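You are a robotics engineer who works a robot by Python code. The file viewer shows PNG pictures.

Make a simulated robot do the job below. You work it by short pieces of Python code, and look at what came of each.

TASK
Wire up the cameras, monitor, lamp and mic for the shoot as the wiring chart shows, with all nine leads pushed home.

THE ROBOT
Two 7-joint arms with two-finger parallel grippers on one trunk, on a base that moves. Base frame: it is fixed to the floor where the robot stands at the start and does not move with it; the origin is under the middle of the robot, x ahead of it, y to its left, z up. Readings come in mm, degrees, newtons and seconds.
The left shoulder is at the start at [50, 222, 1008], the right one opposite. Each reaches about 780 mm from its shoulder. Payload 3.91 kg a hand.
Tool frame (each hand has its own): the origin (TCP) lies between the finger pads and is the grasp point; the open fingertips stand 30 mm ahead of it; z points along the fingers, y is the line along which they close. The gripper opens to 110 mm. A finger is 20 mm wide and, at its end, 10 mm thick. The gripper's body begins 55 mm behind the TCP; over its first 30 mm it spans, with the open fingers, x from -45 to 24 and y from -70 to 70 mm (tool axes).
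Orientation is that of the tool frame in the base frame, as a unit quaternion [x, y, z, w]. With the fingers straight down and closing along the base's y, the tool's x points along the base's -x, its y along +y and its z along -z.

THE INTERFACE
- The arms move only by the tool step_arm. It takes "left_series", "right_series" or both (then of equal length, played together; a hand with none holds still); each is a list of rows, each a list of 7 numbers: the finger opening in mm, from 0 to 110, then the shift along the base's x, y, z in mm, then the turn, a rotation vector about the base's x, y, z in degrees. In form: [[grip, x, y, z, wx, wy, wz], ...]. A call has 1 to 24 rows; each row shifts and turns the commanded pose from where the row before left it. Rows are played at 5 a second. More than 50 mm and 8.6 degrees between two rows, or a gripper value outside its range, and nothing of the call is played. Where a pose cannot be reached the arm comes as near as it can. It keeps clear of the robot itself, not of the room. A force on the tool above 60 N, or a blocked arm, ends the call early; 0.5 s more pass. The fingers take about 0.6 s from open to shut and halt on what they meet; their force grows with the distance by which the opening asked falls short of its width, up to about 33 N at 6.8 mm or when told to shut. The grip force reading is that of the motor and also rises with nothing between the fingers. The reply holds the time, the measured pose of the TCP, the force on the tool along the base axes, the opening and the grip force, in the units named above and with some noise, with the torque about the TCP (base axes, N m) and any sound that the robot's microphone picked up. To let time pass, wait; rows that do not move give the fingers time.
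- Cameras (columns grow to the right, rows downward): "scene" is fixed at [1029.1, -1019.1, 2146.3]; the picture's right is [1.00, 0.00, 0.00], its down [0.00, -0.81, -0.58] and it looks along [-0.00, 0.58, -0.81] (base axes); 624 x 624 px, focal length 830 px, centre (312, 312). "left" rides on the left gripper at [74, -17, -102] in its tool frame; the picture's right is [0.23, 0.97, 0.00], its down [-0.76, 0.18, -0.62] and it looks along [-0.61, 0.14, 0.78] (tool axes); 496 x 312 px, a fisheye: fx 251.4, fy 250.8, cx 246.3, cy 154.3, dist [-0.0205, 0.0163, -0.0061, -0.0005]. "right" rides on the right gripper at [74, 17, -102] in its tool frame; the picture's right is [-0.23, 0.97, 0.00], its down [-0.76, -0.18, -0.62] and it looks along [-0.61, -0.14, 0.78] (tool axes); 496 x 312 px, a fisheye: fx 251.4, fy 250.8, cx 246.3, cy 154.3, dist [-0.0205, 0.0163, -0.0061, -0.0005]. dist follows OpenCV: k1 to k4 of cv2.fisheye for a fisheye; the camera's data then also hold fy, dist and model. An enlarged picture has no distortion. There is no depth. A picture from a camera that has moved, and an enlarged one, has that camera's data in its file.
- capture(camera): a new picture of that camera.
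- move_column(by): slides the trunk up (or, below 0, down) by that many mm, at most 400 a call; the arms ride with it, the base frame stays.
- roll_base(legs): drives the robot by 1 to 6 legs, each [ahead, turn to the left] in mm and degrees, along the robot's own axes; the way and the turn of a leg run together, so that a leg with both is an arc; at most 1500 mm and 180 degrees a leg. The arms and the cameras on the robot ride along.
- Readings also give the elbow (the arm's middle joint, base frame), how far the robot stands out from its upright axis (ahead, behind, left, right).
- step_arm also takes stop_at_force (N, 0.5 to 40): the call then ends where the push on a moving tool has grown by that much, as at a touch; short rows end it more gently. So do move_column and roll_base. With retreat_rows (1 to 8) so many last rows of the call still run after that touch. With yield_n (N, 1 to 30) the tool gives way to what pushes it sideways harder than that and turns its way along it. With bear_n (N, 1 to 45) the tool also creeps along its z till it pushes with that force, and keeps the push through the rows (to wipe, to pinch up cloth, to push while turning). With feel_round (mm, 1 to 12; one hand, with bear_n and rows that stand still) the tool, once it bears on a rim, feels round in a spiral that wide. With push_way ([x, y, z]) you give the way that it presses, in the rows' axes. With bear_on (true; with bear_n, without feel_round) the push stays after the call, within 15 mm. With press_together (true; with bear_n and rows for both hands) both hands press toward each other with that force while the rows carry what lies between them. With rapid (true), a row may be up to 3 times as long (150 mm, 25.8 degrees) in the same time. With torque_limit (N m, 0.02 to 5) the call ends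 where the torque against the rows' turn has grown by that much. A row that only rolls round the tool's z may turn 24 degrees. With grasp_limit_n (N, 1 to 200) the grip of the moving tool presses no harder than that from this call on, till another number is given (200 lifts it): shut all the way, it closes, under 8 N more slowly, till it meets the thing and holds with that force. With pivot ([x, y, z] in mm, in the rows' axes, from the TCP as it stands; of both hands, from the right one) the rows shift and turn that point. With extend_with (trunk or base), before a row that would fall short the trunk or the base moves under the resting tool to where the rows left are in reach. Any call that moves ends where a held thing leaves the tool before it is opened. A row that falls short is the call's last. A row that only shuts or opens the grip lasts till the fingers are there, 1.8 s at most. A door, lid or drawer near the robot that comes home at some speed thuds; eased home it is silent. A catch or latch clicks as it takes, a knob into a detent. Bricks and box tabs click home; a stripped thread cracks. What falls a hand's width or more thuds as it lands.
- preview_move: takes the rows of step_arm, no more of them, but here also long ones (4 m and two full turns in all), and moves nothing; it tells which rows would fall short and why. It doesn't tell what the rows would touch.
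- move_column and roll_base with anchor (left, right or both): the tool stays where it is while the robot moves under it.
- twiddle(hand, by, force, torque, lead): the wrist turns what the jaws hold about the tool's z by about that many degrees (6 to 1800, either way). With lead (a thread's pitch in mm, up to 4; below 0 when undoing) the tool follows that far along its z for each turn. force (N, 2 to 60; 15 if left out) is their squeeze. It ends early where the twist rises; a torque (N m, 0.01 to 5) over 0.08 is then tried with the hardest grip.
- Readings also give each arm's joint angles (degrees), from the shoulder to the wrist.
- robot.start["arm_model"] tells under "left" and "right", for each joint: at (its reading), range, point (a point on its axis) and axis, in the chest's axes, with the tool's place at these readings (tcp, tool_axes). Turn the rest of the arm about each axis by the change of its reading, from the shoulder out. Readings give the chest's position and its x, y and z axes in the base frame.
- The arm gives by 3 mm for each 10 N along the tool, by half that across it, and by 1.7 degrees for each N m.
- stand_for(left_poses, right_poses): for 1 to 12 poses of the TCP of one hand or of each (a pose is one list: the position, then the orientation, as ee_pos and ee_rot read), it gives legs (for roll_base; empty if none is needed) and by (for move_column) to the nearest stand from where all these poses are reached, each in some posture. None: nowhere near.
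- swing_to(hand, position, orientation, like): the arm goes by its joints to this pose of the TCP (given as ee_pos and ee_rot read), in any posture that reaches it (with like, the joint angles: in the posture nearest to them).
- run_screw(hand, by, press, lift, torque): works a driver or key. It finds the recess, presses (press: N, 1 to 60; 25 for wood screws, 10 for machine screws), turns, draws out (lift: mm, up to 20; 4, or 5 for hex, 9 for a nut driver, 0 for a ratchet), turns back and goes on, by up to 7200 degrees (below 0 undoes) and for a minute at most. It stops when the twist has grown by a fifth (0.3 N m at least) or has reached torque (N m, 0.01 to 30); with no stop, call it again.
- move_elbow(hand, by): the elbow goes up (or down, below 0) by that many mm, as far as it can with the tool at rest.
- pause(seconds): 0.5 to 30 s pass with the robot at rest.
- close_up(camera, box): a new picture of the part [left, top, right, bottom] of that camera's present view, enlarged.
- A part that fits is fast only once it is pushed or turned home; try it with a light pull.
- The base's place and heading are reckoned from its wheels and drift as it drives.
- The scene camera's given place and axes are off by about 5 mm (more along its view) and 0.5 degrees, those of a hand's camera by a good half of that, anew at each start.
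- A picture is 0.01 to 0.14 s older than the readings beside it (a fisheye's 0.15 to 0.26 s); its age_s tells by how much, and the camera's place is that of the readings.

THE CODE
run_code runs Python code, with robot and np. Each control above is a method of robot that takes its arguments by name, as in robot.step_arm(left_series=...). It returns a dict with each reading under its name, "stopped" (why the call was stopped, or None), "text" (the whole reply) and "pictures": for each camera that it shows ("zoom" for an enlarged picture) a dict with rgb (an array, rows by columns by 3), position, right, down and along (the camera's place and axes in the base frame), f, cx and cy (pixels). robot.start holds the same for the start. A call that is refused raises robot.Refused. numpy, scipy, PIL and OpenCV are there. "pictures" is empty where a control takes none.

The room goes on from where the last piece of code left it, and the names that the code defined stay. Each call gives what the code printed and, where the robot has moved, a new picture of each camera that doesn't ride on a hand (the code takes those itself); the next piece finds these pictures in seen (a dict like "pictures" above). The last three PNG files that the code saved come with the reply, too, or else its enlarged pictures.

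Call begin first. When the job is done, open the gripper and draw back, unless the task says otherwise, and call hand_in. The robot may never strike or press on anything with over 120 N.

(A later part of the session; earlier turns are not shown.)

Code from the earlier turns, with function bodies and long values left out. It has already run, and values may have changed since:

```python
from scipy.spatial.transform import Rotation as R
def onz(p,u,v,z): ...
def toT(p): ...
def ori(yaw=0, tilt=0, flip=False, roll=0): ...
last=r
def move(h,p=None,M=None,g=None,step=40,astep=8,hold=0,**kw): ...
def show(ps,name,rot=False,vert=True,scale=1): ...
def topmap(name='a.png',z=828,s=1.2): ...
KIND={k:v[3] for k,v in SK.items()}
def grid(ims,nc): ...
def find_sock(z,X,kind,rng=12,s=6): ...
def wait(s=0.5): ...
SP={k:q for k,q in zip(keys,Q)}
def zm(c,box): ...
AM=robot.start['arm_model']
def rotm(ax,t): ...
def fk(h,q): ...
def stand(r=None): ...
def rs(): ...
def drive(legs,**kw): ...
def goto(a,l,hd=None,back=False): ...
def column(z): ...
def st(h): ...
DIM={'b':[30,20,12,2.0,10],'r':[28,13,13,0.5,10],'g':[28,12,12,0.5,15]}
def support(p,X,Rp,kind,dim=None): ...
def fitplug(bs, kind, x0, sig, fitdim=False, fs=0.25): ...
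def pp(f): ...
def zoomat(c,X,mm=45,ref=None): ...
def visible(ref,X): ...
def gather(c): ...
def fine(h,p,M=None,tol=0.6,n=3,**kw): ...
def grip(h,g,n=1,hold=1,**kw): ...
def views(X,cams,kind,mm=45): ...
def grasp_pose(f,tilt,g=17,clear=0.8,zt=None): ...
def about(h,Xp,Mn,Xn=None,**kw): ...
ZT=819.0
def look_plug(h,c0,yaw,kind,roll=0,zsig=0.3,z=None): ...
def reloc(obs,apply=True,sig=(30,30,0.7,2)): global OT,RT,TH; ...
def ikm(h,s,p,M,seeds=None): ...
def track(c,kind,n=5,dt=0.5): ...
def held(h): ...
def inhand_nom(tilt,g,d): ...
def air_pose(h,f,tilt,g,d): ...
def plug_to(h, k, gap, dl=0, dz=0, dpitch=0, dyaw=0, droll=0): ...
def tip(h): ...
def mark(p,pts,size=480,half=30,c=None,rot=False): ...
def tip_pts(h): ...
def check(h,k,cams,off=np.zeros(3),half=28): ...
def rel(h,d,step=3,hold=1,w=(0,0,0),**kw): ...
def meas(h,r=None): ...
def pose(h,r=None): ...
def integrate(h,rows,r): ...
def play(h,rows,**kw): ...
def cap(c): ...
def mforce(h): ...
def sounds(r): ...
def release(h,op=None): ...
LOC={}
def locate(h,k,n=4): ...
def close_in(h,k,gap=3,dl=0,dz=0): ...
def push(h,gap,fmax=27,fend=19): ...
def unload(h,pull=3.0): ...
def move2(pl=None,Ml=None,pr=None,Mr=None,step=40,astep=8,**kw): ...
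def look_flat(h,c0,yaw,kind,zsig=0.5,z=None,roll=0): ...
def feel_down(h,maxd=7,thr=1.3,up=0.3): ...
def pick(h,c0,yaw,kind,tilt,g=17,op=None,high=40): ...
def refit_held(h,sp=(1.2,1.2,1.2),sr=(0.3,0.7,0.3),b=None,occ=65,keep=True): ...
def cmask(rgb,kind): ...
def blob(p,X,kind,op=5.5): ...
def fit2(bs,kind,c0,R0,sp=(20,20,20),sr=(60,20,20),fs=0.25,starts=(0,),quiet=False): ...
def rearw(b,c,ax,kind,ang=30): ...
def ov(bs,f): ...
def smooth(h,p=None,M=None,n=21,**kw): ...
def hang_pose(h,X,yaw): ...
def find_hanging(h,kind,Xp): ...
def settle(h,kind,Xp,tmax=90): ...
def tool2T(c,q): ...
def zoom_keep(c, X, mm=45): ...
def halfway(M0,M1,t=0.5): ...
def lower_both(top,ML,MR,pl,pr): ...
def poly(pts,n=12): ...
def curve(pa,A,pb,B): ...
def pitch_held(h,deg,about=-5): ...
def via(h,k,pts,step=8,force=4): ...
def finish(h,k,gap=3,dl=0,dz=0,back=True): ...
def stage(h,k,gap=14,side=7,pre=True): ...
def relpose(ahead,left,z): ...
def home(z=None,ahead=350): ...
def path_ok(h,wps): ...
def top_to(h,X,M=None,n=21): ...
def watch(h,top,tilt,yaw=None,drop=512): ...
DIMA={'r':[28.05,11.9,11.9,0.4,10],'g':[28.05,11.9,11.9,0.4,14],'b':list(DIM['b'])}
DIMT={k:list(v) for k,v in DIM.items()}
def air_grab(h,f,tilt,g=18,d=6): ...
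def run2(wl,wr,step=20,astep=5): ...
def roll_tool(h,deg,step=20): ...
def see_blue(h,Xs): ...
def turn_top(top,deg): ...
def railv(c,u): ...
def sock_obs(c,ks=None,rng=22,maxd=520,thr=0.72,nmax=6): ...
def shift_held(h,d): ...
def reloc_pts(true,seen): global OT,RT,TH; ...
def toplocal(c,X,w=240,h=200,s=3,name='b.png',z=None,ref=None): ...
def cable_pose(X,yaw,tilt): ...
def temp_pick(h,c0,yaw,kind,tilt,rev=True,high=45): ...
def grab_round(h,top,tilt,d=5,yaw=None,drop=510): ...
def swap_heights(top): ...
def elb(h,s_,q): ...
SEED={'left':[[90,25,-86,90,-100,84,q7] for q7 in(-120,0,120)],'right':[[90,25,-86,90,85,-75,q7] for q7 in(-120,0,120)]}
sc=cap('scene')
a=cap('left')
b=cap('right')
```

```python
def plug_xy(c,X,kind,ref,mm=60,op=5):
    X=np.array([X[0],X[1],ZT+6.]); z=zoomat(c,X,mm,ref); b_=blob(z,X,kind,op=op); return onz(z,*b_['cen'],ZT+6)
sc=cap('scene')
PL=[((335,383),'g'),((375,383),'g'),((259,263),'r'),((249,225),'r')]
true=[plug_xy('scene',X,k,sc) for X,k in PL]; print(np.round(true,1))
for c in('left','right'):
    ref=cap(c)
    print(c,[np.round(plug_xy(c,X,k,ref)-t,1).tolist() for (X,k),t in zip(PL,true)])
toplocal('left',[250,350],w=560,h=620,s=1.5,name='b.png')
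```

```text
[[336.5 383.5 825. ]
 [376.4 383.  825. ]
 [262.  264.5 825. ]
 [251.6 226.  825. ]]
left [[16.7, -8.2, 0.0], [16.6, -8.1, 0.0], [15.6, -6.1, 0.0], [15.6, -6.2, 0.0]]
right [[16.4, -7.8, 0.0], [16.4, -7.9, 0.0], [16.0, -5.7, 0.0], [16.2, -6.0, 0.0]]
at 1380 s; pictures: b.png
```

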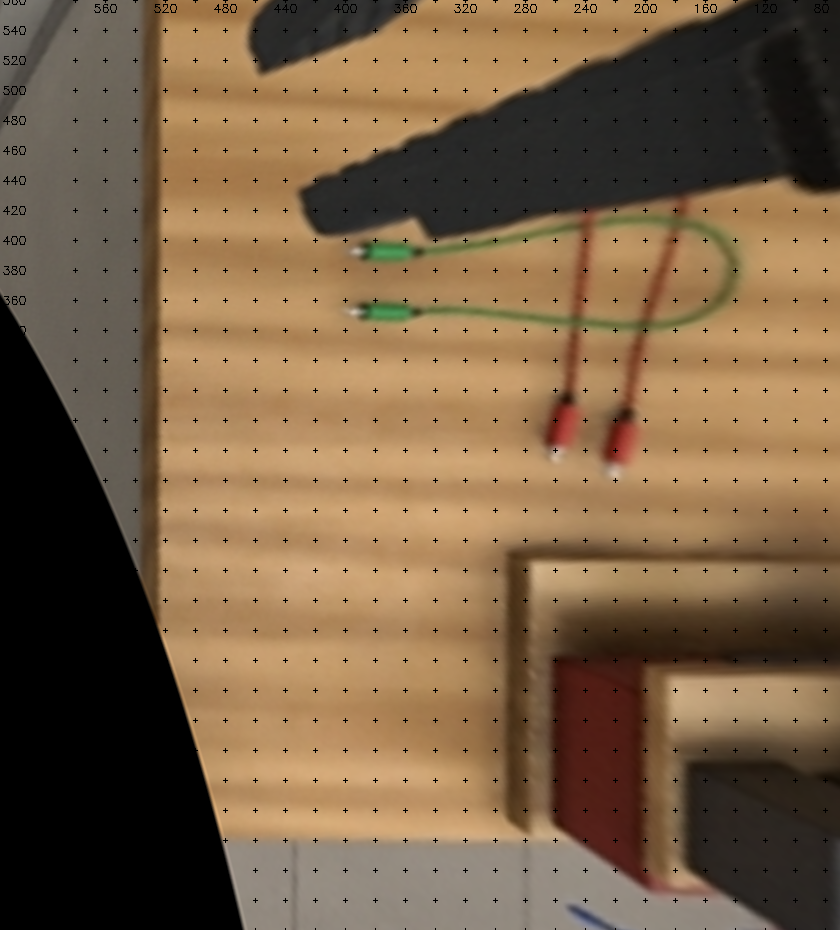

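```python
ref=cap('left'); seenp=[plug_xy('left',X,k,ref) for X,k in PL]; reloc_pts(true,seenp); print(rs())
drive([[95,0]]); s_=stand()
f0=dict(c=np.array([336.5,383.5,825]),yaw=90,kind='g'); p,M=grasp_pose(f0,14)
# right hand stays high and back
hd=s_[2]
wps=[([380,450,1120],ori(hd+55,5)),([360,410,1060],ori(hd+110,5)),(p+[0,0,120],M),(p+[0,0,40],M),(p,M)]
path_ok('left',wps); st('left'); st('right')
```

```text
frame shift [12.37 -3.49] -0.6802211774258453 res 0.6296266616604385
[ 73.97 921.02 -70.8 ]
drive None [101.15 831.91 -70.8 ] [385.0, 293.0, 498.0, 495.0]
every row is in reach
left p [ 377.59  556.64 1161.7 ] z [0.057, -0.164, -0.985] y [0.945, 0.326, 0.001] F [ 0.37 -0.18 -0.8 ] gap 20.6 gf 0.1 q [113, 49, -78, 121, -72, 103, -105] el [593, 744, 1263] stop None
right p [  57.3   447.47 1159.4 ] z [0.057, -0.164, -0.985] y [0.945, 0.326, 0.001] F [ 0.7   0.06 -1.  ] gap 109.6 gf 0.1 q [123, 50, -90, 122, 112, -97, 73] el [-234, 479, 1290] stop None
at 1381 s; pictures: scene, 1877_zoom.png, 1878_zoom.png, 1879_zoom.png
```

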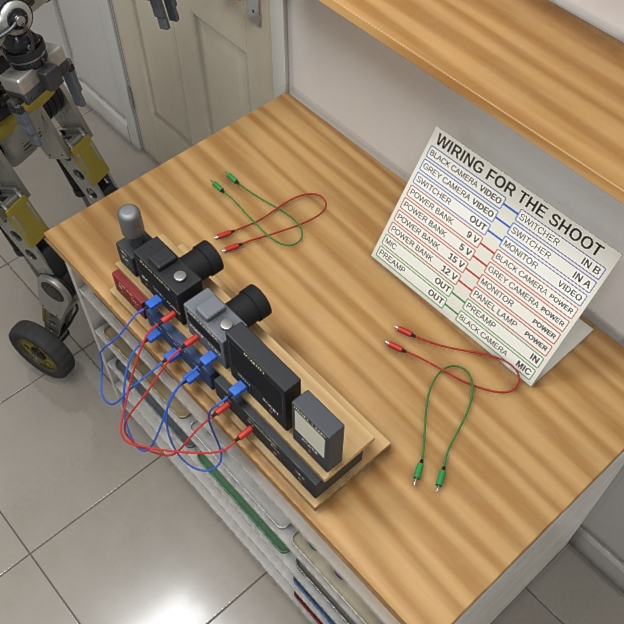

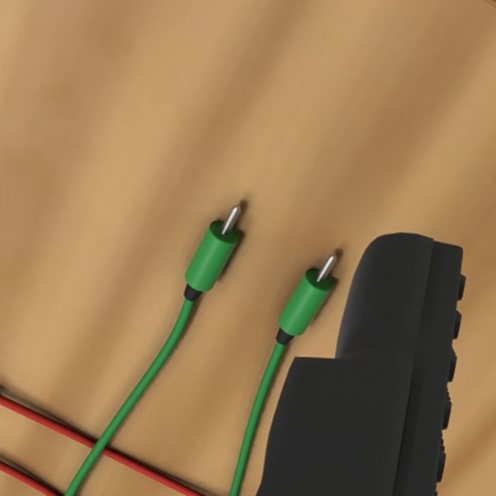

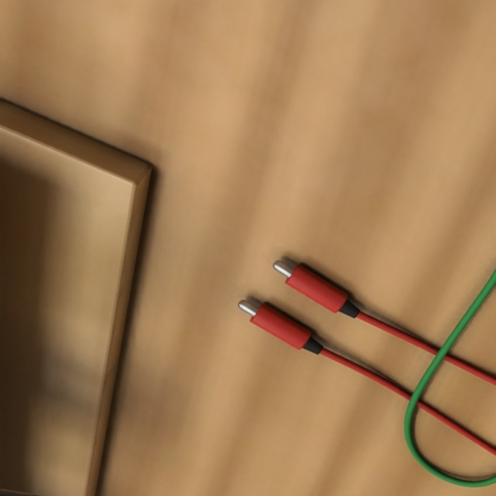

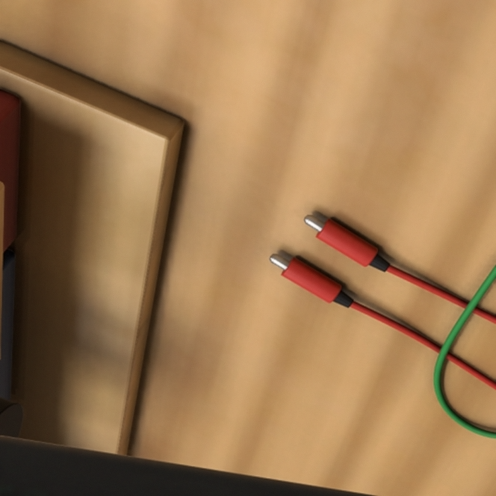

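```python
move('left',[330,470,1130],ori(hd+10,8),step=20); st('left')
for p_,M_ in [([340,430,1080],ori(hd+60,5)),([345,400,1030],ori(hd+115,5)),(p+[0,0,110],M)]:
    move('left',p_,M_,step=20,astep=7,g=60); st('left')
    if toT(last['left_elbow'])[0]>590: break
DIM['g']=DIMT['g']
f,im=look_flat('left',[336.5,383.5],90,'g'); show([im,cap('left')['rgb']],'a.png',vert=False)
```

```text
left p [ 329.16  468.57 1129.8 ] z [0.066, -0.119, -0.991] y [0.877, 0.481, 0.001] F [-0.01 -0.64 -0.1 ] gap 20.6 gf 0.1 q [108, 31, -84, 104, -79, 100, -96] el [542, 664, 1259] stop None
left p [ 340.38  432.01 1077.7 ] z [0.086, -0.014, -0.996] y [0.189, 0.982, 0.002] F [-0.37 -0.6   0.1 ] gap 59.5 gf 0.0 q [105, 26, -92, 93, -80, 97, -53] el [523, 642, 1242] stop None
left p [ 345.67  399.11 1031.3 ] z [0.066, 0.064, -0.996] y [-0.698, 0.716, 0.0] F [-0.33 -0.24  0.5 ] gap 59.5 gf 0.0 q [100, 21, -97, 81, -81, 94, -5] el [505, 619, 1226] stop None
left p [335.01 374.11 961.2 ] z [0.007, 0.24, -0.971] y [-1.0, 0.002, -0.006] F [ 0.38 -0.32 -0.1 ] gap 59.5 gf 0.1 q [93, 10, -102, 59, -75, 94, 29] el [456, 588, 1183] stop None
fit c [339.34 382.47 824.96] ax [0.003, 1.0, -0.0] wide  rms 0.12 med 0.07
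at 1389 s; pictures: scene, a.png
```

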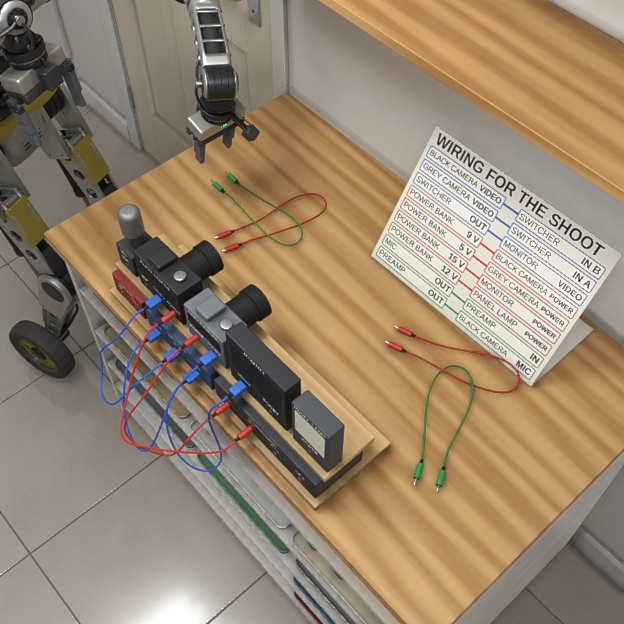

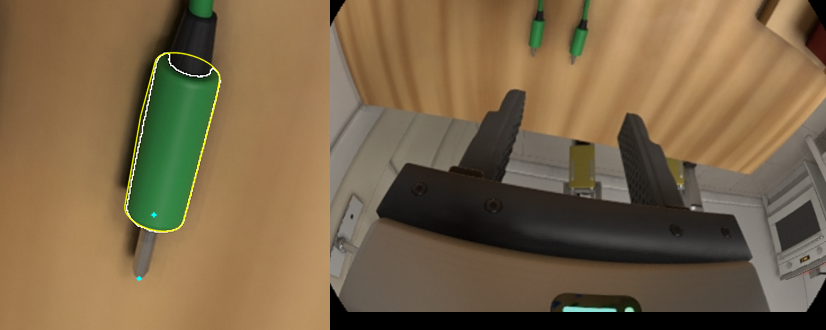

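```python
f,ims=pick('left',f['c'],f['yaw'],'g',14)
if f is not None and 8<last['left_finger_gap']<13:
    rel('left',[0,-5,40],step=6); wait(0.6); DIM['g']=DIMA['g']; fr=refit_held('left'); ims+=ov([fr['b']],fr); st('left')
show([grid(ims,3)],'a.png'); print(DIMA)
```

```text
fit c [340.15 382.63 825.12] ax [-0.0, 1.0, 0.0] wide  rms 0.12 med 0.06
fit c [339.14 384.08 825.53] ax [0.0, 1.0, 0.002] wide  rms 0.15 med 0.13
touch after 3.2 [-0.49  1.5   2.7 ]
aimed [339.14 374.42 851.33] at [339.14 374.42 851.24]
bench 819.4100000000002 plug z 825.5601725184978
left p [339.14 374.42 851.24] z [0.0, 0.242, -0.97] y [-1.0, 0.0, -0.0] F [-0.17 -0.51  0.2 ] gap 10.7 gf 30.3 q [81, 6, -106, 50, -80, 84, 24] el [441, 585, 1127] stop None
[-16.62  -0.8   30.76]
fit c [-3.05 -1.06 27.52] ax [-0.97, -0.001, 0.243] wide  rms 0.12 med 0.07
left in hand X [-16.62  -0.8   30.76] -> [-16.65  -1.06  30.94] tilt 14.1
left p [339.87 368.92 890.55] z [0.001, 0.242, -0.97] y [-1.0, 0.003, -0.001] F [ 0.38 -0.32  0.  ] gap 10.7 gf 29.9 q [85, 7, -104, 52, -79, 88, 25] el [444, 580, 1145] stop None
{'r': [28.05, 11.9, 11.9, 0.4, 10], 'g': [28.05, 11.9, 11.9, 0.4, 14], 'b': [28, 19, 11.7, 2.7, 10]}
at 1404 s; pictures: scene, a.png
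```

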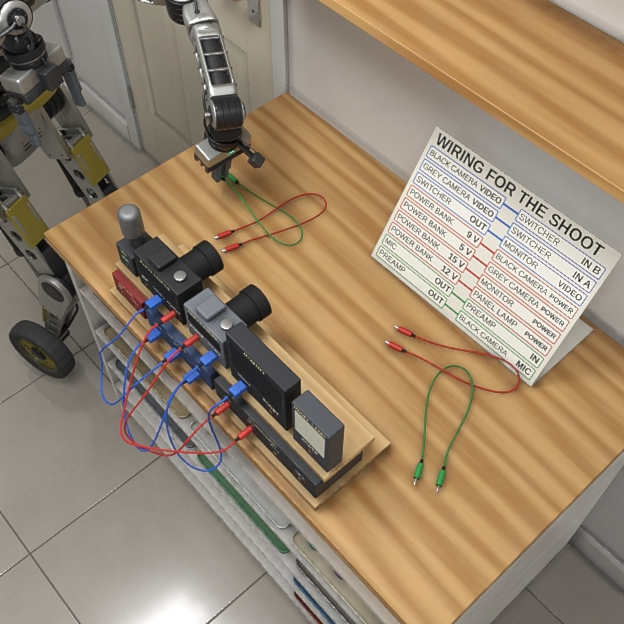

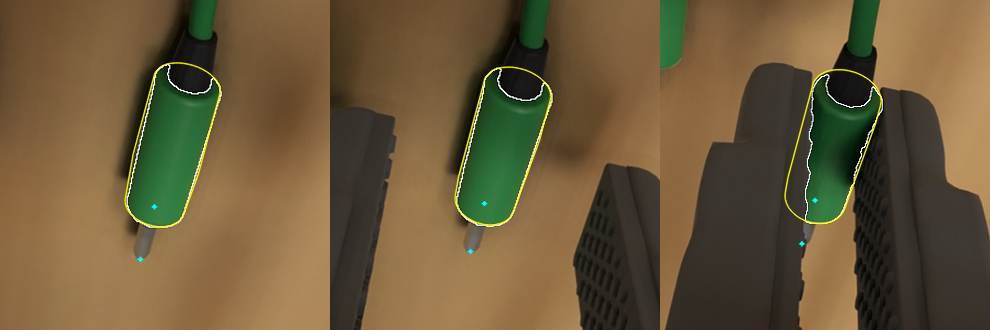

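```python
wps=[([330,340,1000],ori(70,10)),([320,290,1110],ori(10,14)),([305,230,1200],ori(-50,35)),([295,170,1250],ori(-72,60))]
if path_ok('left',wps):
    for p_,M_ in wps[:3]:
        move('left',p_,M_,step=12,astep=5); st('left')
wait(0.6); sc=cap('scene'); show([zm('scene',[150,60,400,310])],'a.png')
```

```text
left hand would fall short: row 7, 8 (row 7: the arm is stretched; short by 29.0 mm and 16.0 degrees; another posture of the arm reaches the last pose; with extend_with the robot looks for a place from which the rows are in reach)
at 1404 s; pictures: scene, a.png
```

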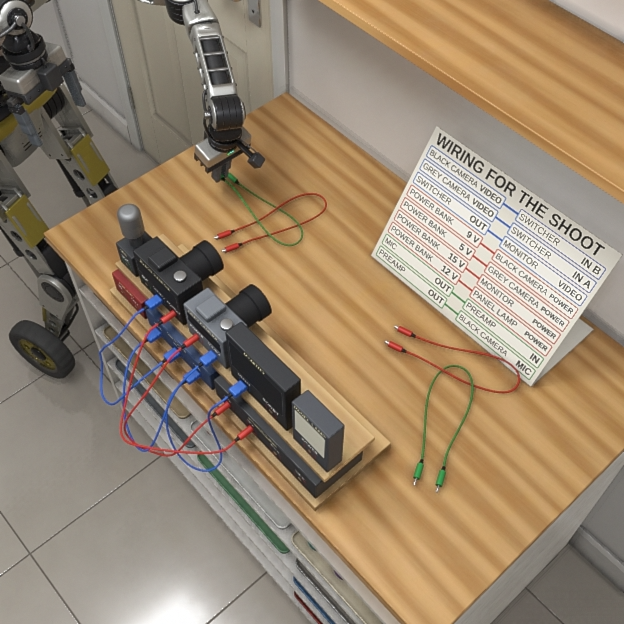

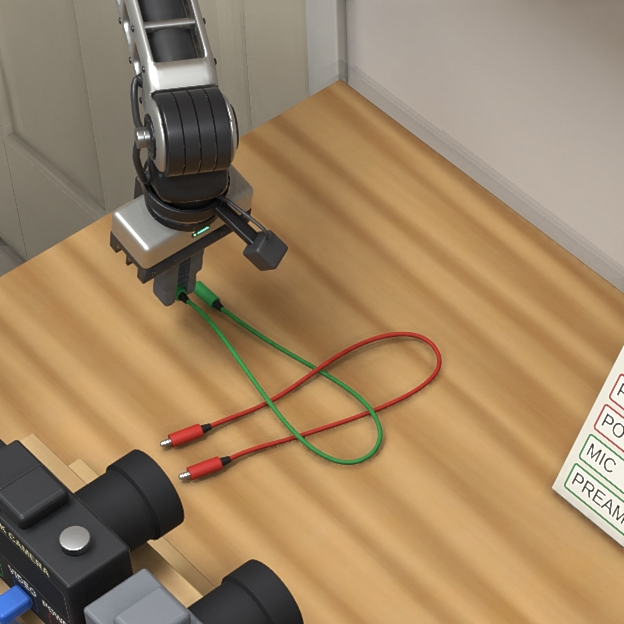

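```python
wps=[([335,385,990],ori(50,8)),([325,370,1070],ori(-10,10)),([315,310,1140],ori(-65,30)),([310,220,1190],ori(-85,60)),([305,160,1230],ori(-88,80))]
if path_ok('left',wps):
    for p_,M_ in wps[:4]:
        move('left',p_,M_,step=12,astep=5); st('left')
wait(0.6); sc=cap('scene'); show([zm('scene',[150,60,400,310])],'a.png')
```

```text
every row is in reach
left p [335. 385. 990.] z [0.089, 0.107, -0.99] y [-0.766, 0.643, -0.0] F [ 0.72 -0.08  0.1 ] gap 10.7 gf 29.8 q [97, 15, -100, 74, -82, 92, -1] el [480, 600, 1205] stop None
left p [ 325.  370. 1070.] z [0.171, -0.03, -0.985] y [0.174, 0.985, 0.0] F [-0.74 -0.42 -0.6 ] gap 10.7 gf 30.2 q [105, 13, -97, 75, -84, 96, -59] el [468, 605, 1249] stop None
left p [ 315.  310. 1140.] z [0.211, -0.453, -0.866] y [0.906, 0.423, -0.0] F [-0.03 -0.5   0.1 ] gap 10.7 gf 29.8 q [111, 13, -96, 77, -98, 83, -109] el [464, 611, 1280] stop None
left p [ 310.  220. 1190.] z [0.075, -0.863, -0.5] y [0.996, 0.087, -0.0] F [-0.2   0.69  0.5 ] gap 10.7 gf 30.4 q [109, 14, -98, 76, -122, 54, -117] el [471, 609, 1267] stop None
at 1416 s; pictures: scene, a.png
```

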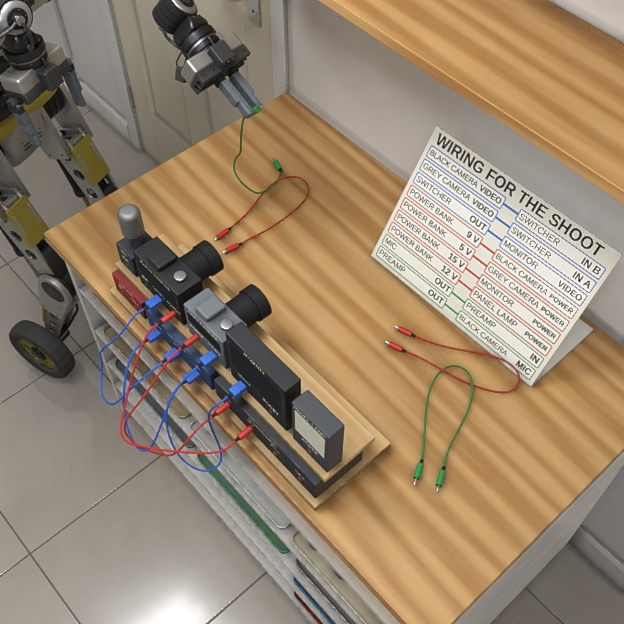

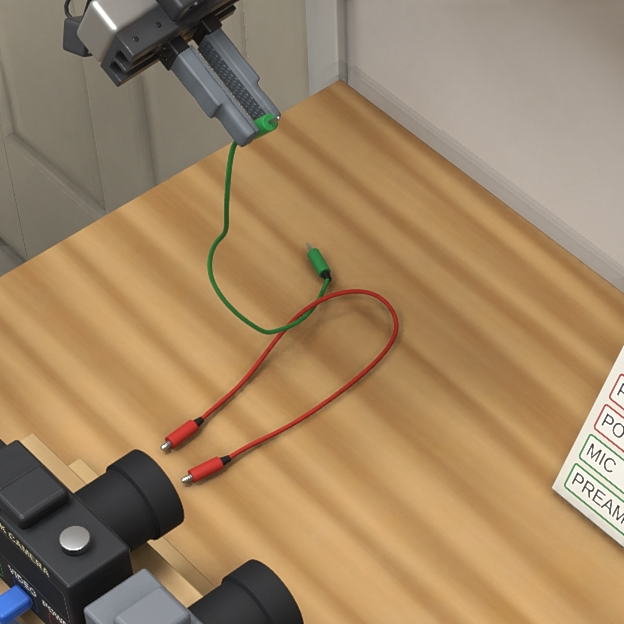

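```python
ims=[]
wps=[([305,160,1230],ori(-88,80)),([300,140,1285],ori(-88,90)),([295,140,1340],ori(-85,100))]
if path_ok('left',wps):
    for p_,M_ in wps[:2]:
        move('left',p_,M_,step=8,astep=4); st('left'); wait(0.6); ims.append(zm('scene',[150,40,400,290]))
show(ims,'a.png',vert=False)
```

```text
every row is in reach
left p [ 305.  160. 1230.] z [0.034, -0.984, -0.174] y [0.999, 0.035, -0.0] F [ 0.02 -0.28 -0.2 ] gap 10.7 gf 29.7 q [105, 8, -98, 63, -146, 39, -106] el [449, 592, 1247] stop None
left p [ 300.  140. 1285.] z [0.035, -0.999, 0.0] y [0.999, 0.035, -0.0] F [ 0.56  0.05 -0.5 ] gap 10.7 gf 30.2 q [105, 4, -95, 54, -157, 34, -100] el [422, 583, 1249] stop None
at 1422 s; pictures: scene, a.png
```

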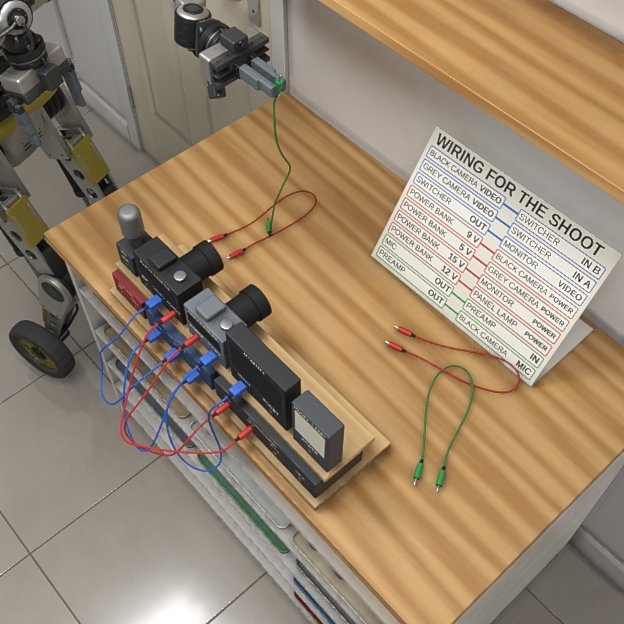

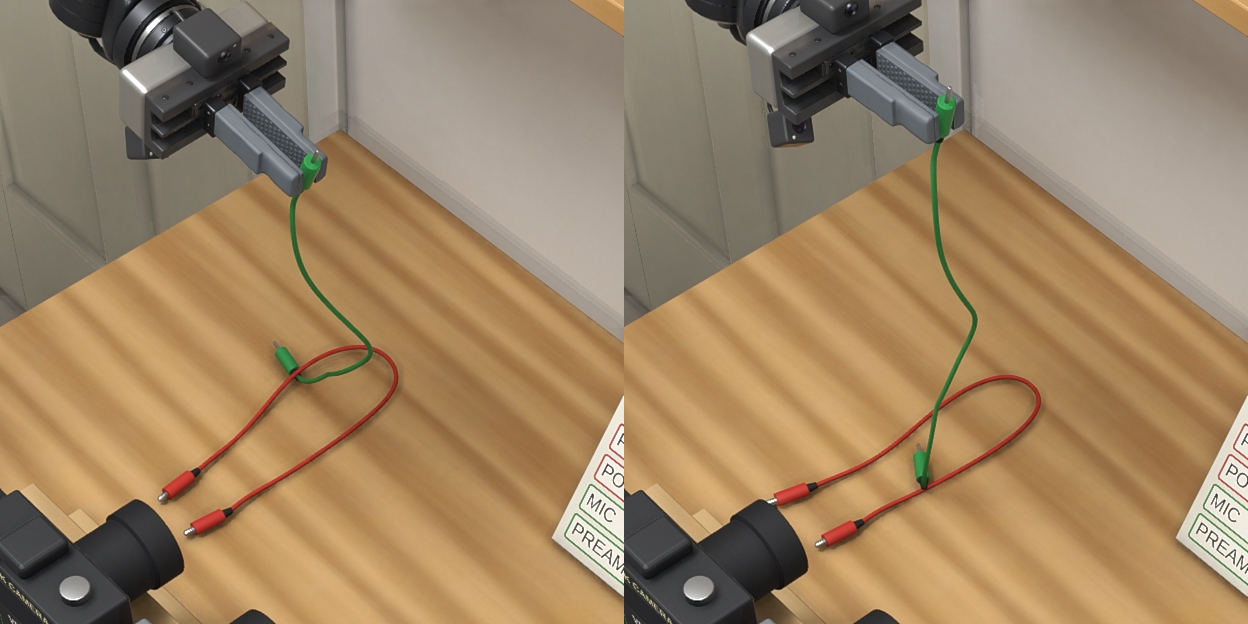

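```python
s_=stand(); hd=s_[2]
pH,MH=hang_pose('left',relpose(430,110,1590),hd); print(pH)
wps=[([295,170,1350],ori(-85,100)),([290,230,1440],ori(-80,104)),(pH,MH)]
if path_ok('left',wps):
    for p_,M_ in wps[:2]: move('left',p_,M_,step=10,astep=4); st('left')
    smooth('left',pH,MH); st('left')
wait(1); a=cap('right'); show([a,cap('left')],'a.png',rot=True,vert=False,scale=1.3)
```

```text
[ 339.9   485.75 1566.32]
every row is in reach
left p [ 295.  170. 1350.] z [0.086, -0.981, 0.174] y [0.996, 0.087, -0.0] F [ 0.89 -0.49 -1.  ] gap 10.7 gf 30.2 q [119, 4, -112, 62, -164, 39, -74] el [420, 608, 1314] stop None
left p [ 290.  230. 1440.] z [0.168, -0.956, 0.242] y [0.985, 0.174, -0.0] F [-0.05 -0.22 -0.7 ] gap 10.7 gf 30.3 q [131, 7, -109, 70, -154, 48, -81] el [422, 645, 1366] stop None
left p [ 339.9   485.75 1566.32] z [0.316, -0.917, 0.243] y [0.946, 0.325, -0.001] F [-0.33  0.54  0.3 ] gap 10.7 gf 29.9 q [155, 34, -91, 102, -128, 75, -106] el [507, 802, 1412] stop None
at 1433 s; pictures: scene, a.png
```

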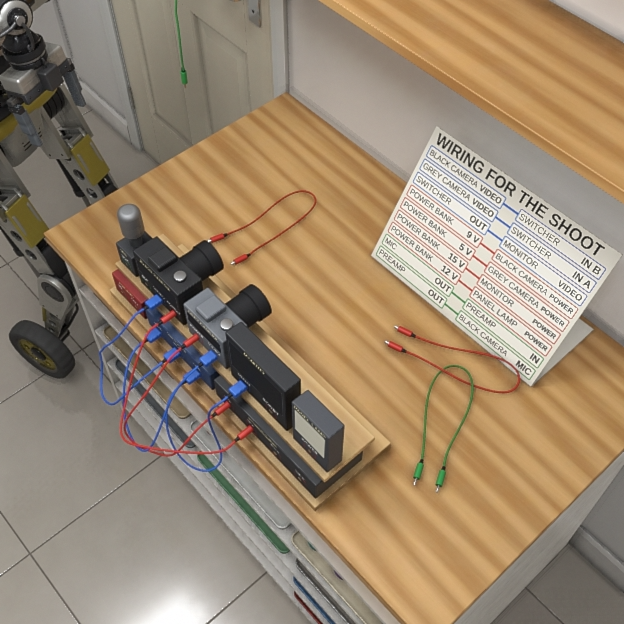

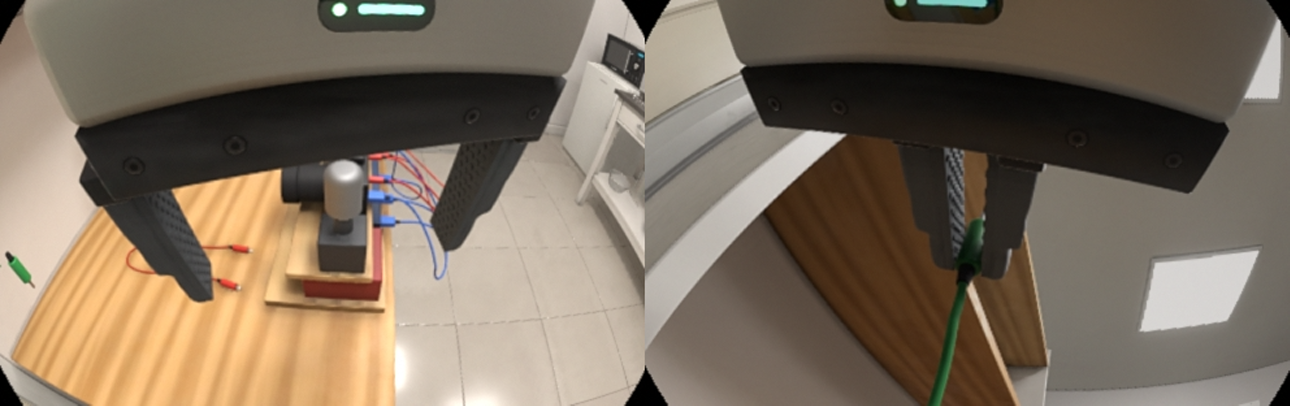

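```python
drive([[-290,0]]); goto(-570,750); goto(-570,190,0); column(1210)
st('left'); st('right')
s_=stand()
for h,k,t in(('left','pOUT',14),('right','bMIC',22),('right','pOUT',14),('left','bMIC',22)):
    Xi,Ri=inhand_nom(t,17,5); M=Ri.T; p=SP[k]-[14+14,0,0]-M@Xi
    m,q=ikm(h,[-540,190,0,1140],p,M,seeds=SEED[h]); print(h,k,round(m),np.round(q))
```

```text
drive None [  10.19 1102.19  -70.9 ] [435.0, 293.0, 430.0, 495.0]
drive None [-577.93  755.77 -149.5 ] [436.0, 293.0, 430.0, 495.0]
drive None [-572.36  190.32   -0.7 ] [435.0, 293.0, 430.0, 495.0]
column None 1207.1 [-452.0, 31.0]
left p [-164.73  296.71 1599.7 ] z [0.969, -0.017, 0.245] y [0.018, 1.0, -0.003] F [-0.73  0.22 -0.3 ] gap 10.6 gf 30.1 q [155, 34, -91, 102, -128, 75, -107] el [-404, 561, 1439] stop None
right p [-225.4    17.62 1192.6 ] z [0.173, -0.003, -0.985] y [0.014, 1.0, -0.0] F [ 0.38 -0.32 -0.2 ] gap 109.6 gf 0.0 q [124, 50, -90, 121, 112, -97, 73] el [-354, -246, 1320] stop None
left pOUT 39 [  87.   16. -101.   87. -106.   74. -105.]
right bMIC 35 [ 94.  12. -98.  86.  73. -77.  77.]
right pOUT 31 [ 82.   8. -93.  80.  69. -80.  74.]
left bMIC 36 [  94.   13.  -99.   87. -107.   77. -103.]
at 1464 s; pictures: scene
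```

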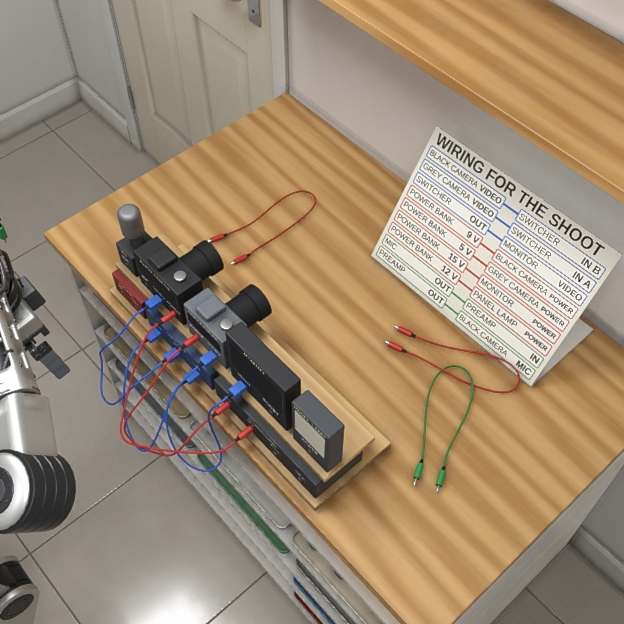

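```python
pH,MH=hang_pose('left',relpose(420,120,1580),0); smooth('left',pH,MH)
move('right',[-180,60,1060],ori(10,15),step=25); wait(0.6)
ob=sock_obs('right',['pIN','pOUT','micOUT','bMIC','mPOW','12V'],rng=25,maxd=560)
x=reloc(ob,apply=len(ob)>=3); print(rs())
show([cap('right')],'a.png',rot=True,scale=2)
```

```text
[('pOUT', 0.9, [-13.3, -1.7]), ('bMIC', 0.9, [-13.2, -1.4]), ('12V', 0.96, [-17.5, -3.5])]
reloc [ -2.73 -14.01   0.09  -0.23] maxres 0.12
[-570.44  202.04   -0.47]
at 1476 s; pictures: scene, a.png
```

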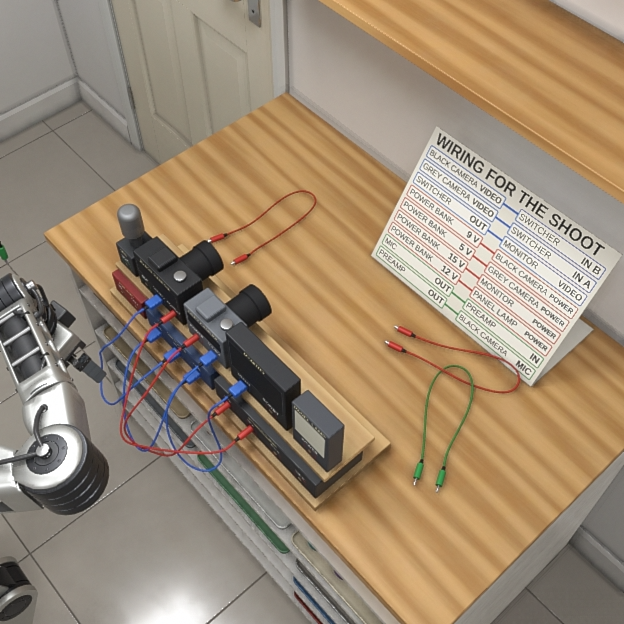

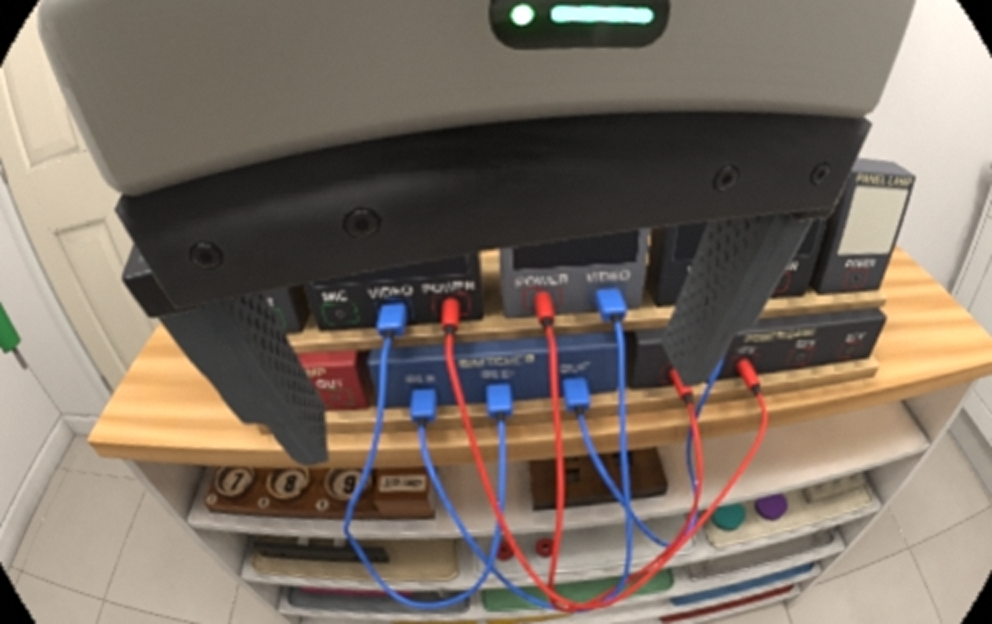

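```python
move('right',relpose(370,-170,1130),ori(0,10),step=25)
Xp=held('left')[0]+[0,0,-510]; print(Xp)
for yaw in(100,80):
    Mg=ori(yaw,68,flip=True); u=np.array([np.cos(np.radians(yaw)),np.sin(np.radians(yaw)),0]); pg=Xp-62*u+[0,0,55]; mid=Xp-150*u+[0,0,55]
    print(R.from_matrix(Mg@pose('right')[1].T).as_rotvec(degrees=True)); path_ok('right',[(mid,Mg),(pg,Mg)])
    print(ikm('right',stand(),pg,Mg), ikm('right',stand(),pg,Mg,seeds=[last['right_joint angles']]))
st('right')
```

```text
[-150.46  319.17 1070.13]
[ 53.83  64.16 -66.48]
every row is in reach
(np.float64(49.4494859896178), array([ 76.5 ,  30.17, -74.34,  94.55, -51.11,  49.4 , -54.52])) (np.float64(26.611820805208907), array([ 82.63,  31.26, -82.6 ,  94.57, 137.39, -45.37, 120.27]))
[ 66.81  56.06 -82.51]
every row is in reach
(np.float64(28.69500125235527), array([ 80.94,  37.85, -82.29, 115.3 , -87.54,  27.22,  -8.64])) (np.float64(25.0), array([ 105.87,   35.53, -110.88,  115.33,  128.68,   -7.44,  147.  ]))
right p [-202.15   29.03 1130.  ] z [0.174, 0.0, -0.985] y [-0.0, 1.0, 0.0] F [0.13 0.15 0.6 ] gap 109.6 gf 0.1 q [114, 50, -95, 124, 101, -90, 72] el [-337, -240, 1290] stop None
at 1480 s; pictures: scene
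```

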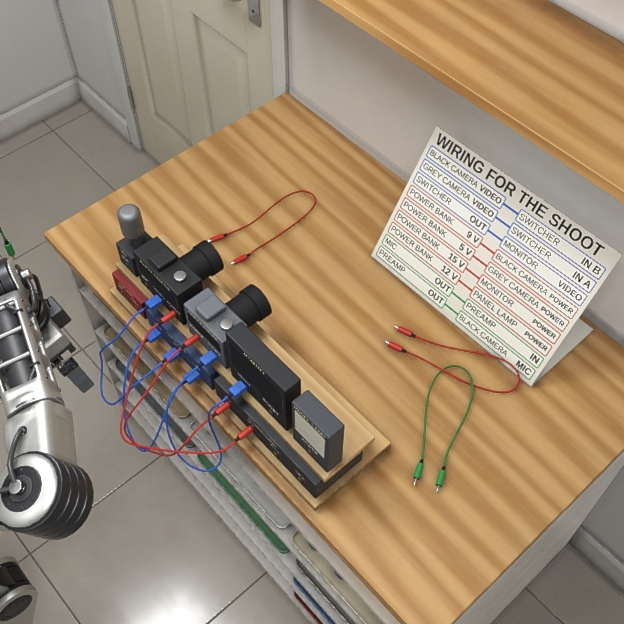

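```python
ok,ims=grab_round('right','left',22); print(ok); show([grid(ims,3)],'a.png')
```

```text
every row is in reach
right p [-139.69  258.11 1125.13] z [-0.161, 0.913, -0.375] y [0.985, 0.174, 0.0] F [-0.56  0.73  0.3 ] gap 109.6 gf 0.1 q [84, 31, -85, 94, 139, -44, 118] el [-261, -157, 1186] stop None
2 0.1; 
fit c [-143.86  310.01 1066.35] ax [-0.008, 0.002, -1.0] wide  rms 0.09 med 0.05
every row is in reach
fit c [-144.05  312.15 1068.01] ax [-0.01, 0.006, -1.0] wide  rms 0.11 med 0.07
fit c [-143.11  309.97 1066.75] ax [-0.01, 0.003, -1.0] wide  rms 0.1 med 0.06
right p [-137.39  287.37 1079.96] z [-0.168, 0.914, -0.37] y [0.984, 0.177, -0.009] F [ 0.13  0.15 -0.4 ] gap 10.5 gf 29.2 q [79, 26, -87, 90, 138, -41, 115] el [-251, -133, 1159] stop None
fit c [-3.38 -1.62 26.86] ax [-0.926, 0.0, 0.377] wide  rms 0.19 med 0.06
right in hand X [-16.69  -1.5   31.74] -> [-16.37  -1.62  32.14] tilt 22.1
True
at 1498 s; pictures: scene, a.png
```

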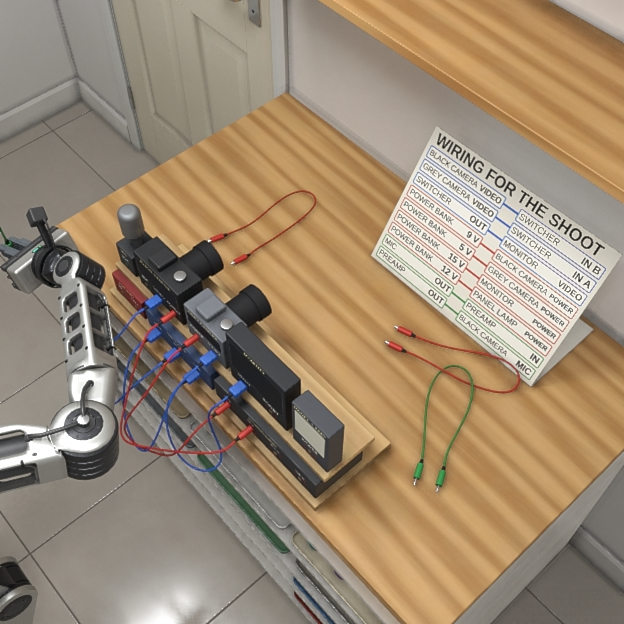

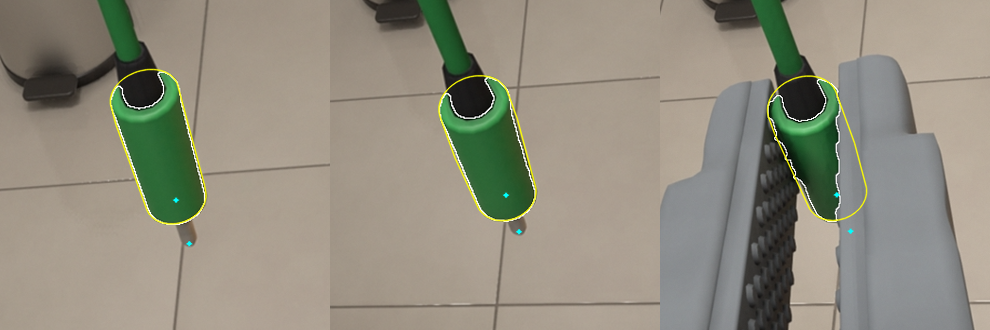

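```python
lower_both('left',ori(0,14),ori(15,22),np.array([-190,320,1080.]),np.array([-190,80,1080.]))
drive([[35,0]]); column(1140); wait(1.0)
ob=sock_obs('left',['pIN','pOUT','micOUT','bMIC'],rng=14,maxd=560)+sock_obs('right',['pIN','pOUT','micOUT','bMIC','mPOW','12V'],rng=14,maxd=560)
x=reloc(ob,apply=len(ob)>=3); print(rs())
f1=refit_held('left'); f2=refit_held('right')
show([cap('left'),cap('right')],'a.png',rot=True,vert=False,scale=1.5); show(ov([f1['b']],f1)+ov([f2['b']],f2),'b.png',vert=False)
```

```text
left p [-188.35  319.77 1080.7 ] z [0.245, 0.002, -0.969] y [0.003, 1.0, 0.002] F [ 0.28  0.03 -0.5 ] gap 10.6 gf 30.2 q [113, 40, -104, 125, -89, 80, -95] el [-292, 599, 1302] stop None
right p [-190.   80. 1080.] z [0.362, 0.097, -0.927] y [-0.259, 0.966, 0.0] F [ 1.36 -0.09 -0.4 ] gap 10.5 gf 29.7 q [109, 46, -100, 131, 81, -76, 72] el [-316, -220, 1281] stop None
drive None [-535.46  203.89   -0.57] [407.0, 293.0, 464.0, 484.0]
column None 1141.1 [-381.0, 101.0]
[('pIN', 0.86, [2.2, 3.9]), ('pOUT', 0.89, [2.5, 3.8]), ('bMIC', 0.84, [2.5, 3.0]), ('pIN', 0.87, [-1.4, 1.7]), ('pOUT', 0.87, [-0.8, 1.8]), ('micOUT', 0.87, [-1.1, 0.7]), ('bMIC', 0.86, [-0.5, 0.8]), ('mPOW', 0.98, [2.3, 1.2]), ('12V', 0.96, [2.6, 1.8])]
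reloc [ 2.6   0.95 -0.15 -0.18] maxres 1.11
[-538.5   201.16   -0.38]
fit c [-3.05 -1.04 27.51] ax [-0.97, -0.001, 0.244] wide  rms 0.11 med 0.07
left in hand X [-16.65  -1.06  30.94] -> [-16.65  -1.06  30.93] tilt 14.1
fit c [-3.97 -1.46 26.6 ] ax [-0.926, 0.0, 0.376] wide  rms 0.16 med 0.04
right in hand X [-16.37  -1.62  32.14] -> [-16.96  -1.46  31.88] tilt 22.1
at 1512 s; pictures: scene, a.png, b.png
```

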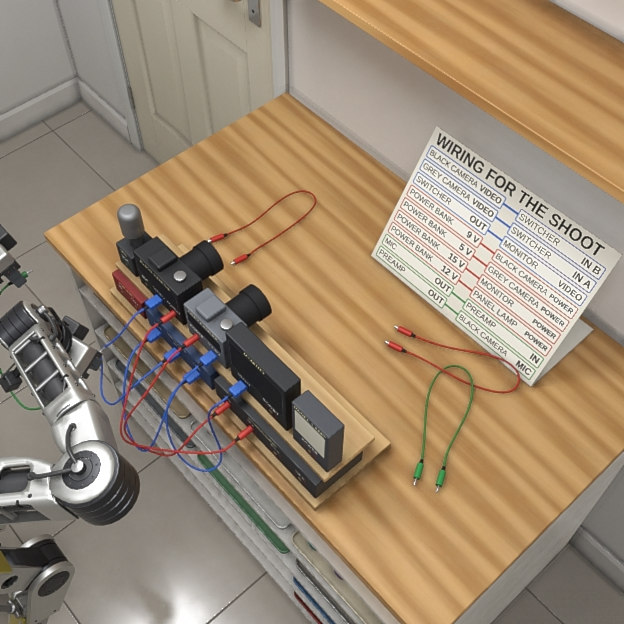

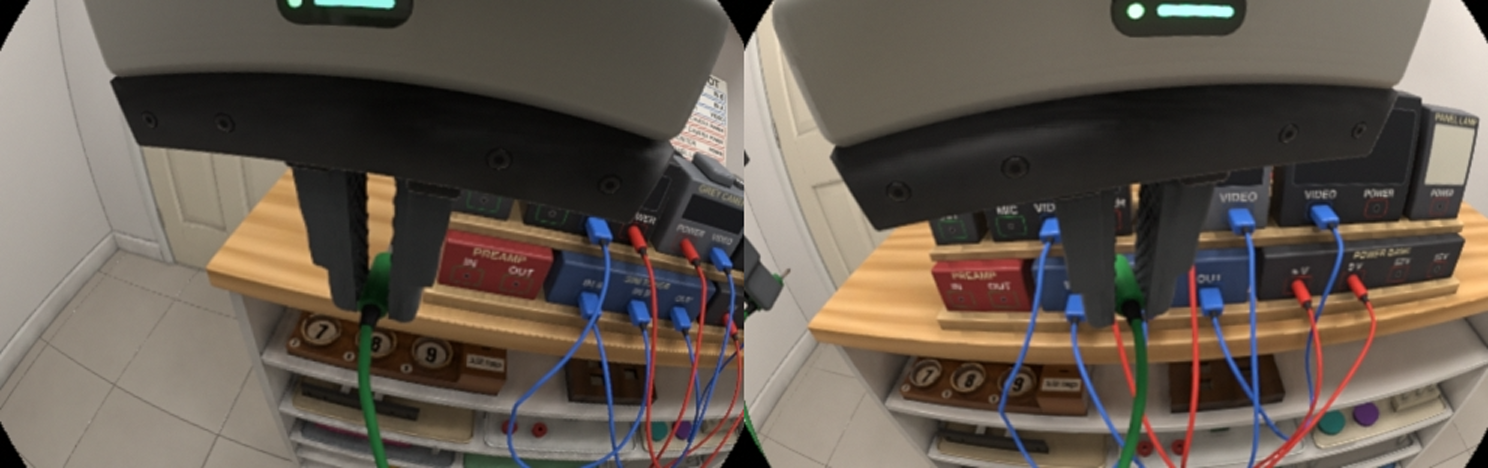

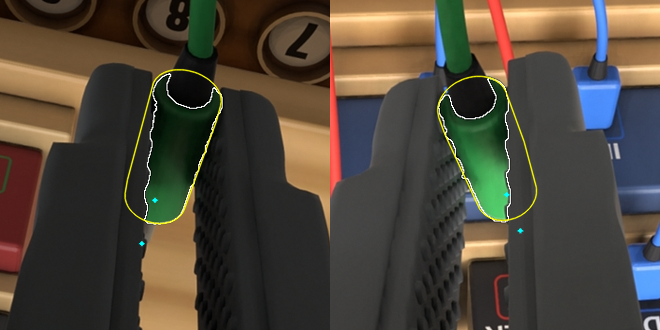

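```python
move('right',[-110,10,1015],ori(42,22),step=20,astep=5)
Sx=stage('left','pOUT'); wait(0.6)
ims=check('left','pOUT',['left','right'],off=Sx-SP['pOUT']); show(ims,'a.png',vert=False); st('right')
show([cap('left'),cap('right')],'b.png',rot=True,vert=False,scale=1.5)
```

```text
left p [-45.4  205.48 882.04] z [0.244, 0.0, -0.97] y [-0.001, 1.0, 0.0] F [-0.41 -0.96  0.3 ] gap 10.6 gf 30.0 q [93, 12, -109, 86, -100, 69, -102] el [-187, 463, 1148] stop None
[('pOUT', 0.85, [1.0, 0.4]), ('pIN', 0.85, [1.1, 0.3])]
reloc [-0.04  1.03  0.41  0.02] maxres 0.04
target seen [ 0.   -0.02  0.05]
tip - socket [-13.67  -7.12  -2.78]
right p [-112.24   12.62 1015.41] z [0.282, 0.253, -0.926] y [-0.667, 0.745, -0.0] F [-0.    0.78 -0.2 ] gap 10.5 gf 29.3 q [106, 60, -98, 120, 93, -70, 18] el [-333, -275, 1184] stop None
at 1520 s; pictures: scene, a.png, b.png
```

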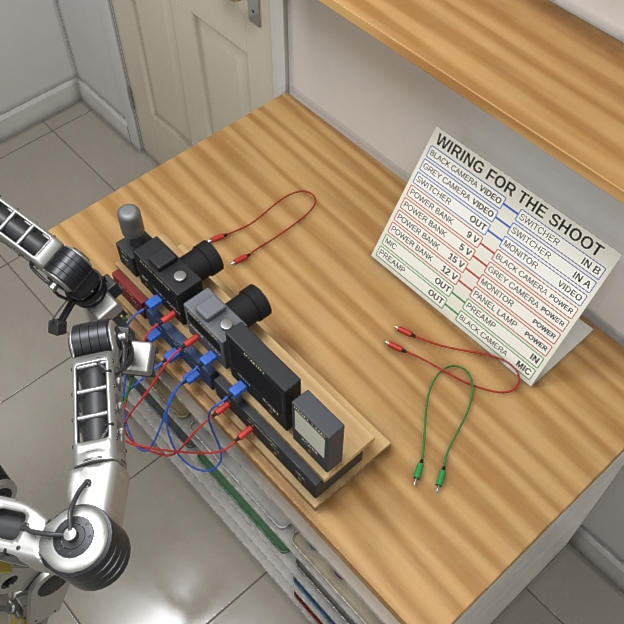

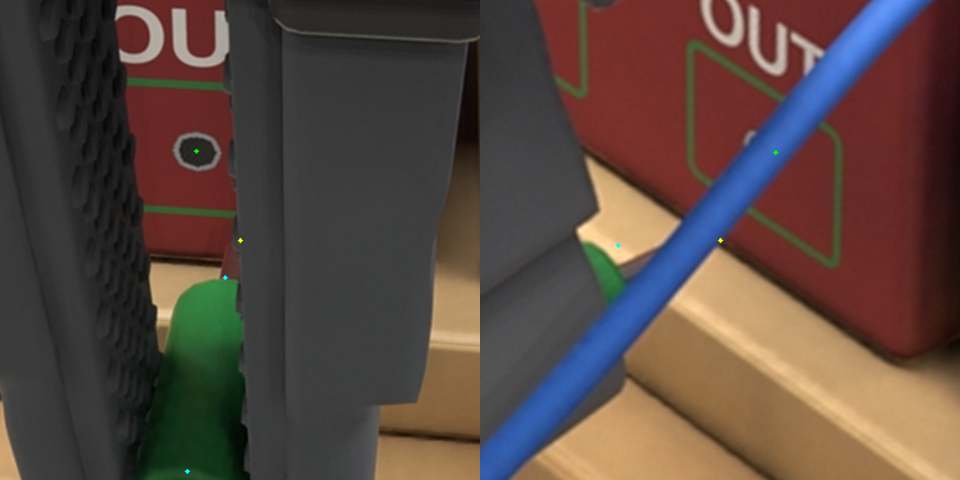

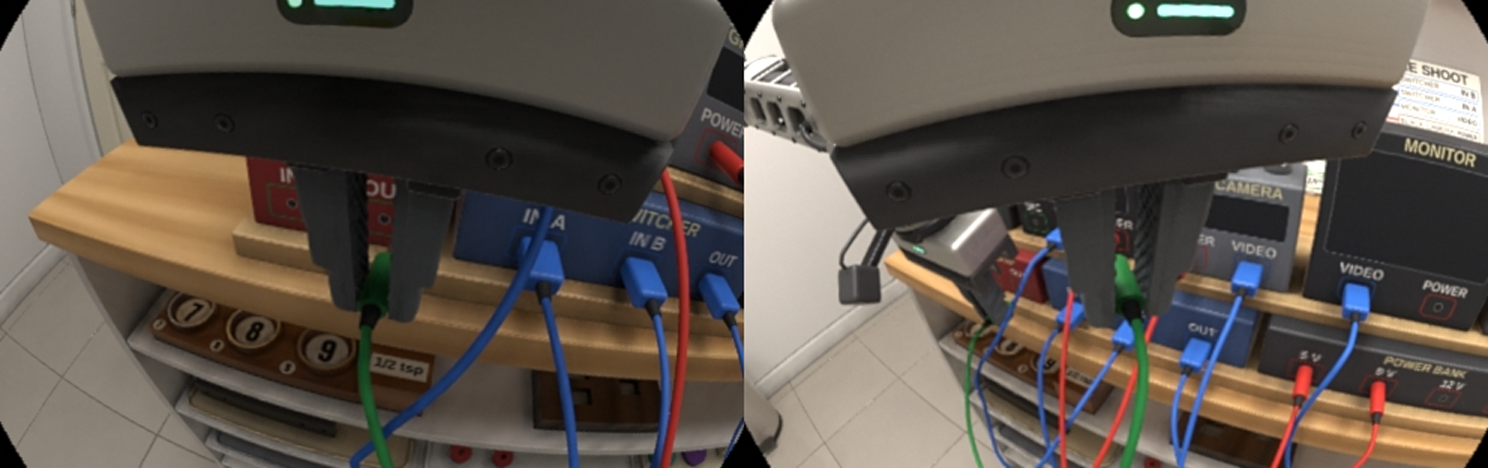

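```python
rel('right',[-35,0,-10],step=12)
rel('left',LOC['pOUT']+[-6,0,0]-tip('left'),step=3,hold=1,stop_at_force=4); wait(0.7)
def side_check(h,k,half=18):
    o='right' if h=='left' else 'left'
    ref=cap(o); z=zoomat(o,SP[k]+[-5,0,0],30,ref); Y,sc,_=find_sock(z,SP[k],KIND[k],rng=7); print('socket in side view',Y-LOC[k],round(sc,2))
    off=(Y-LOC[k]) if sc>0.7 else np.zeros(3)
    pts=[(X+off,c) for X,c in tip_pts(h)]+[(LOC[k]+off,(0,255,0))]
    im1=mark(z,pts,half=half,rot=True)
    z2=zoom_keep(h,tip(h),30); im2=mark(z2,tip_pts(h)+[(LOC[k],(0,255,0))],half=half,rot=True)
    print('tip - socket',tip(h)-LOC[k]); return [im2,im1],z,z2
ims,z,z2=side_check('left','pOUT'); show(ims,'a.png',vert=False)
```

```text
socket in side view [0.12 0.1  0.08] 0.64
tip - socket [-6. -0.  0.]
at 1524 s; pictures: scene, a.png
```

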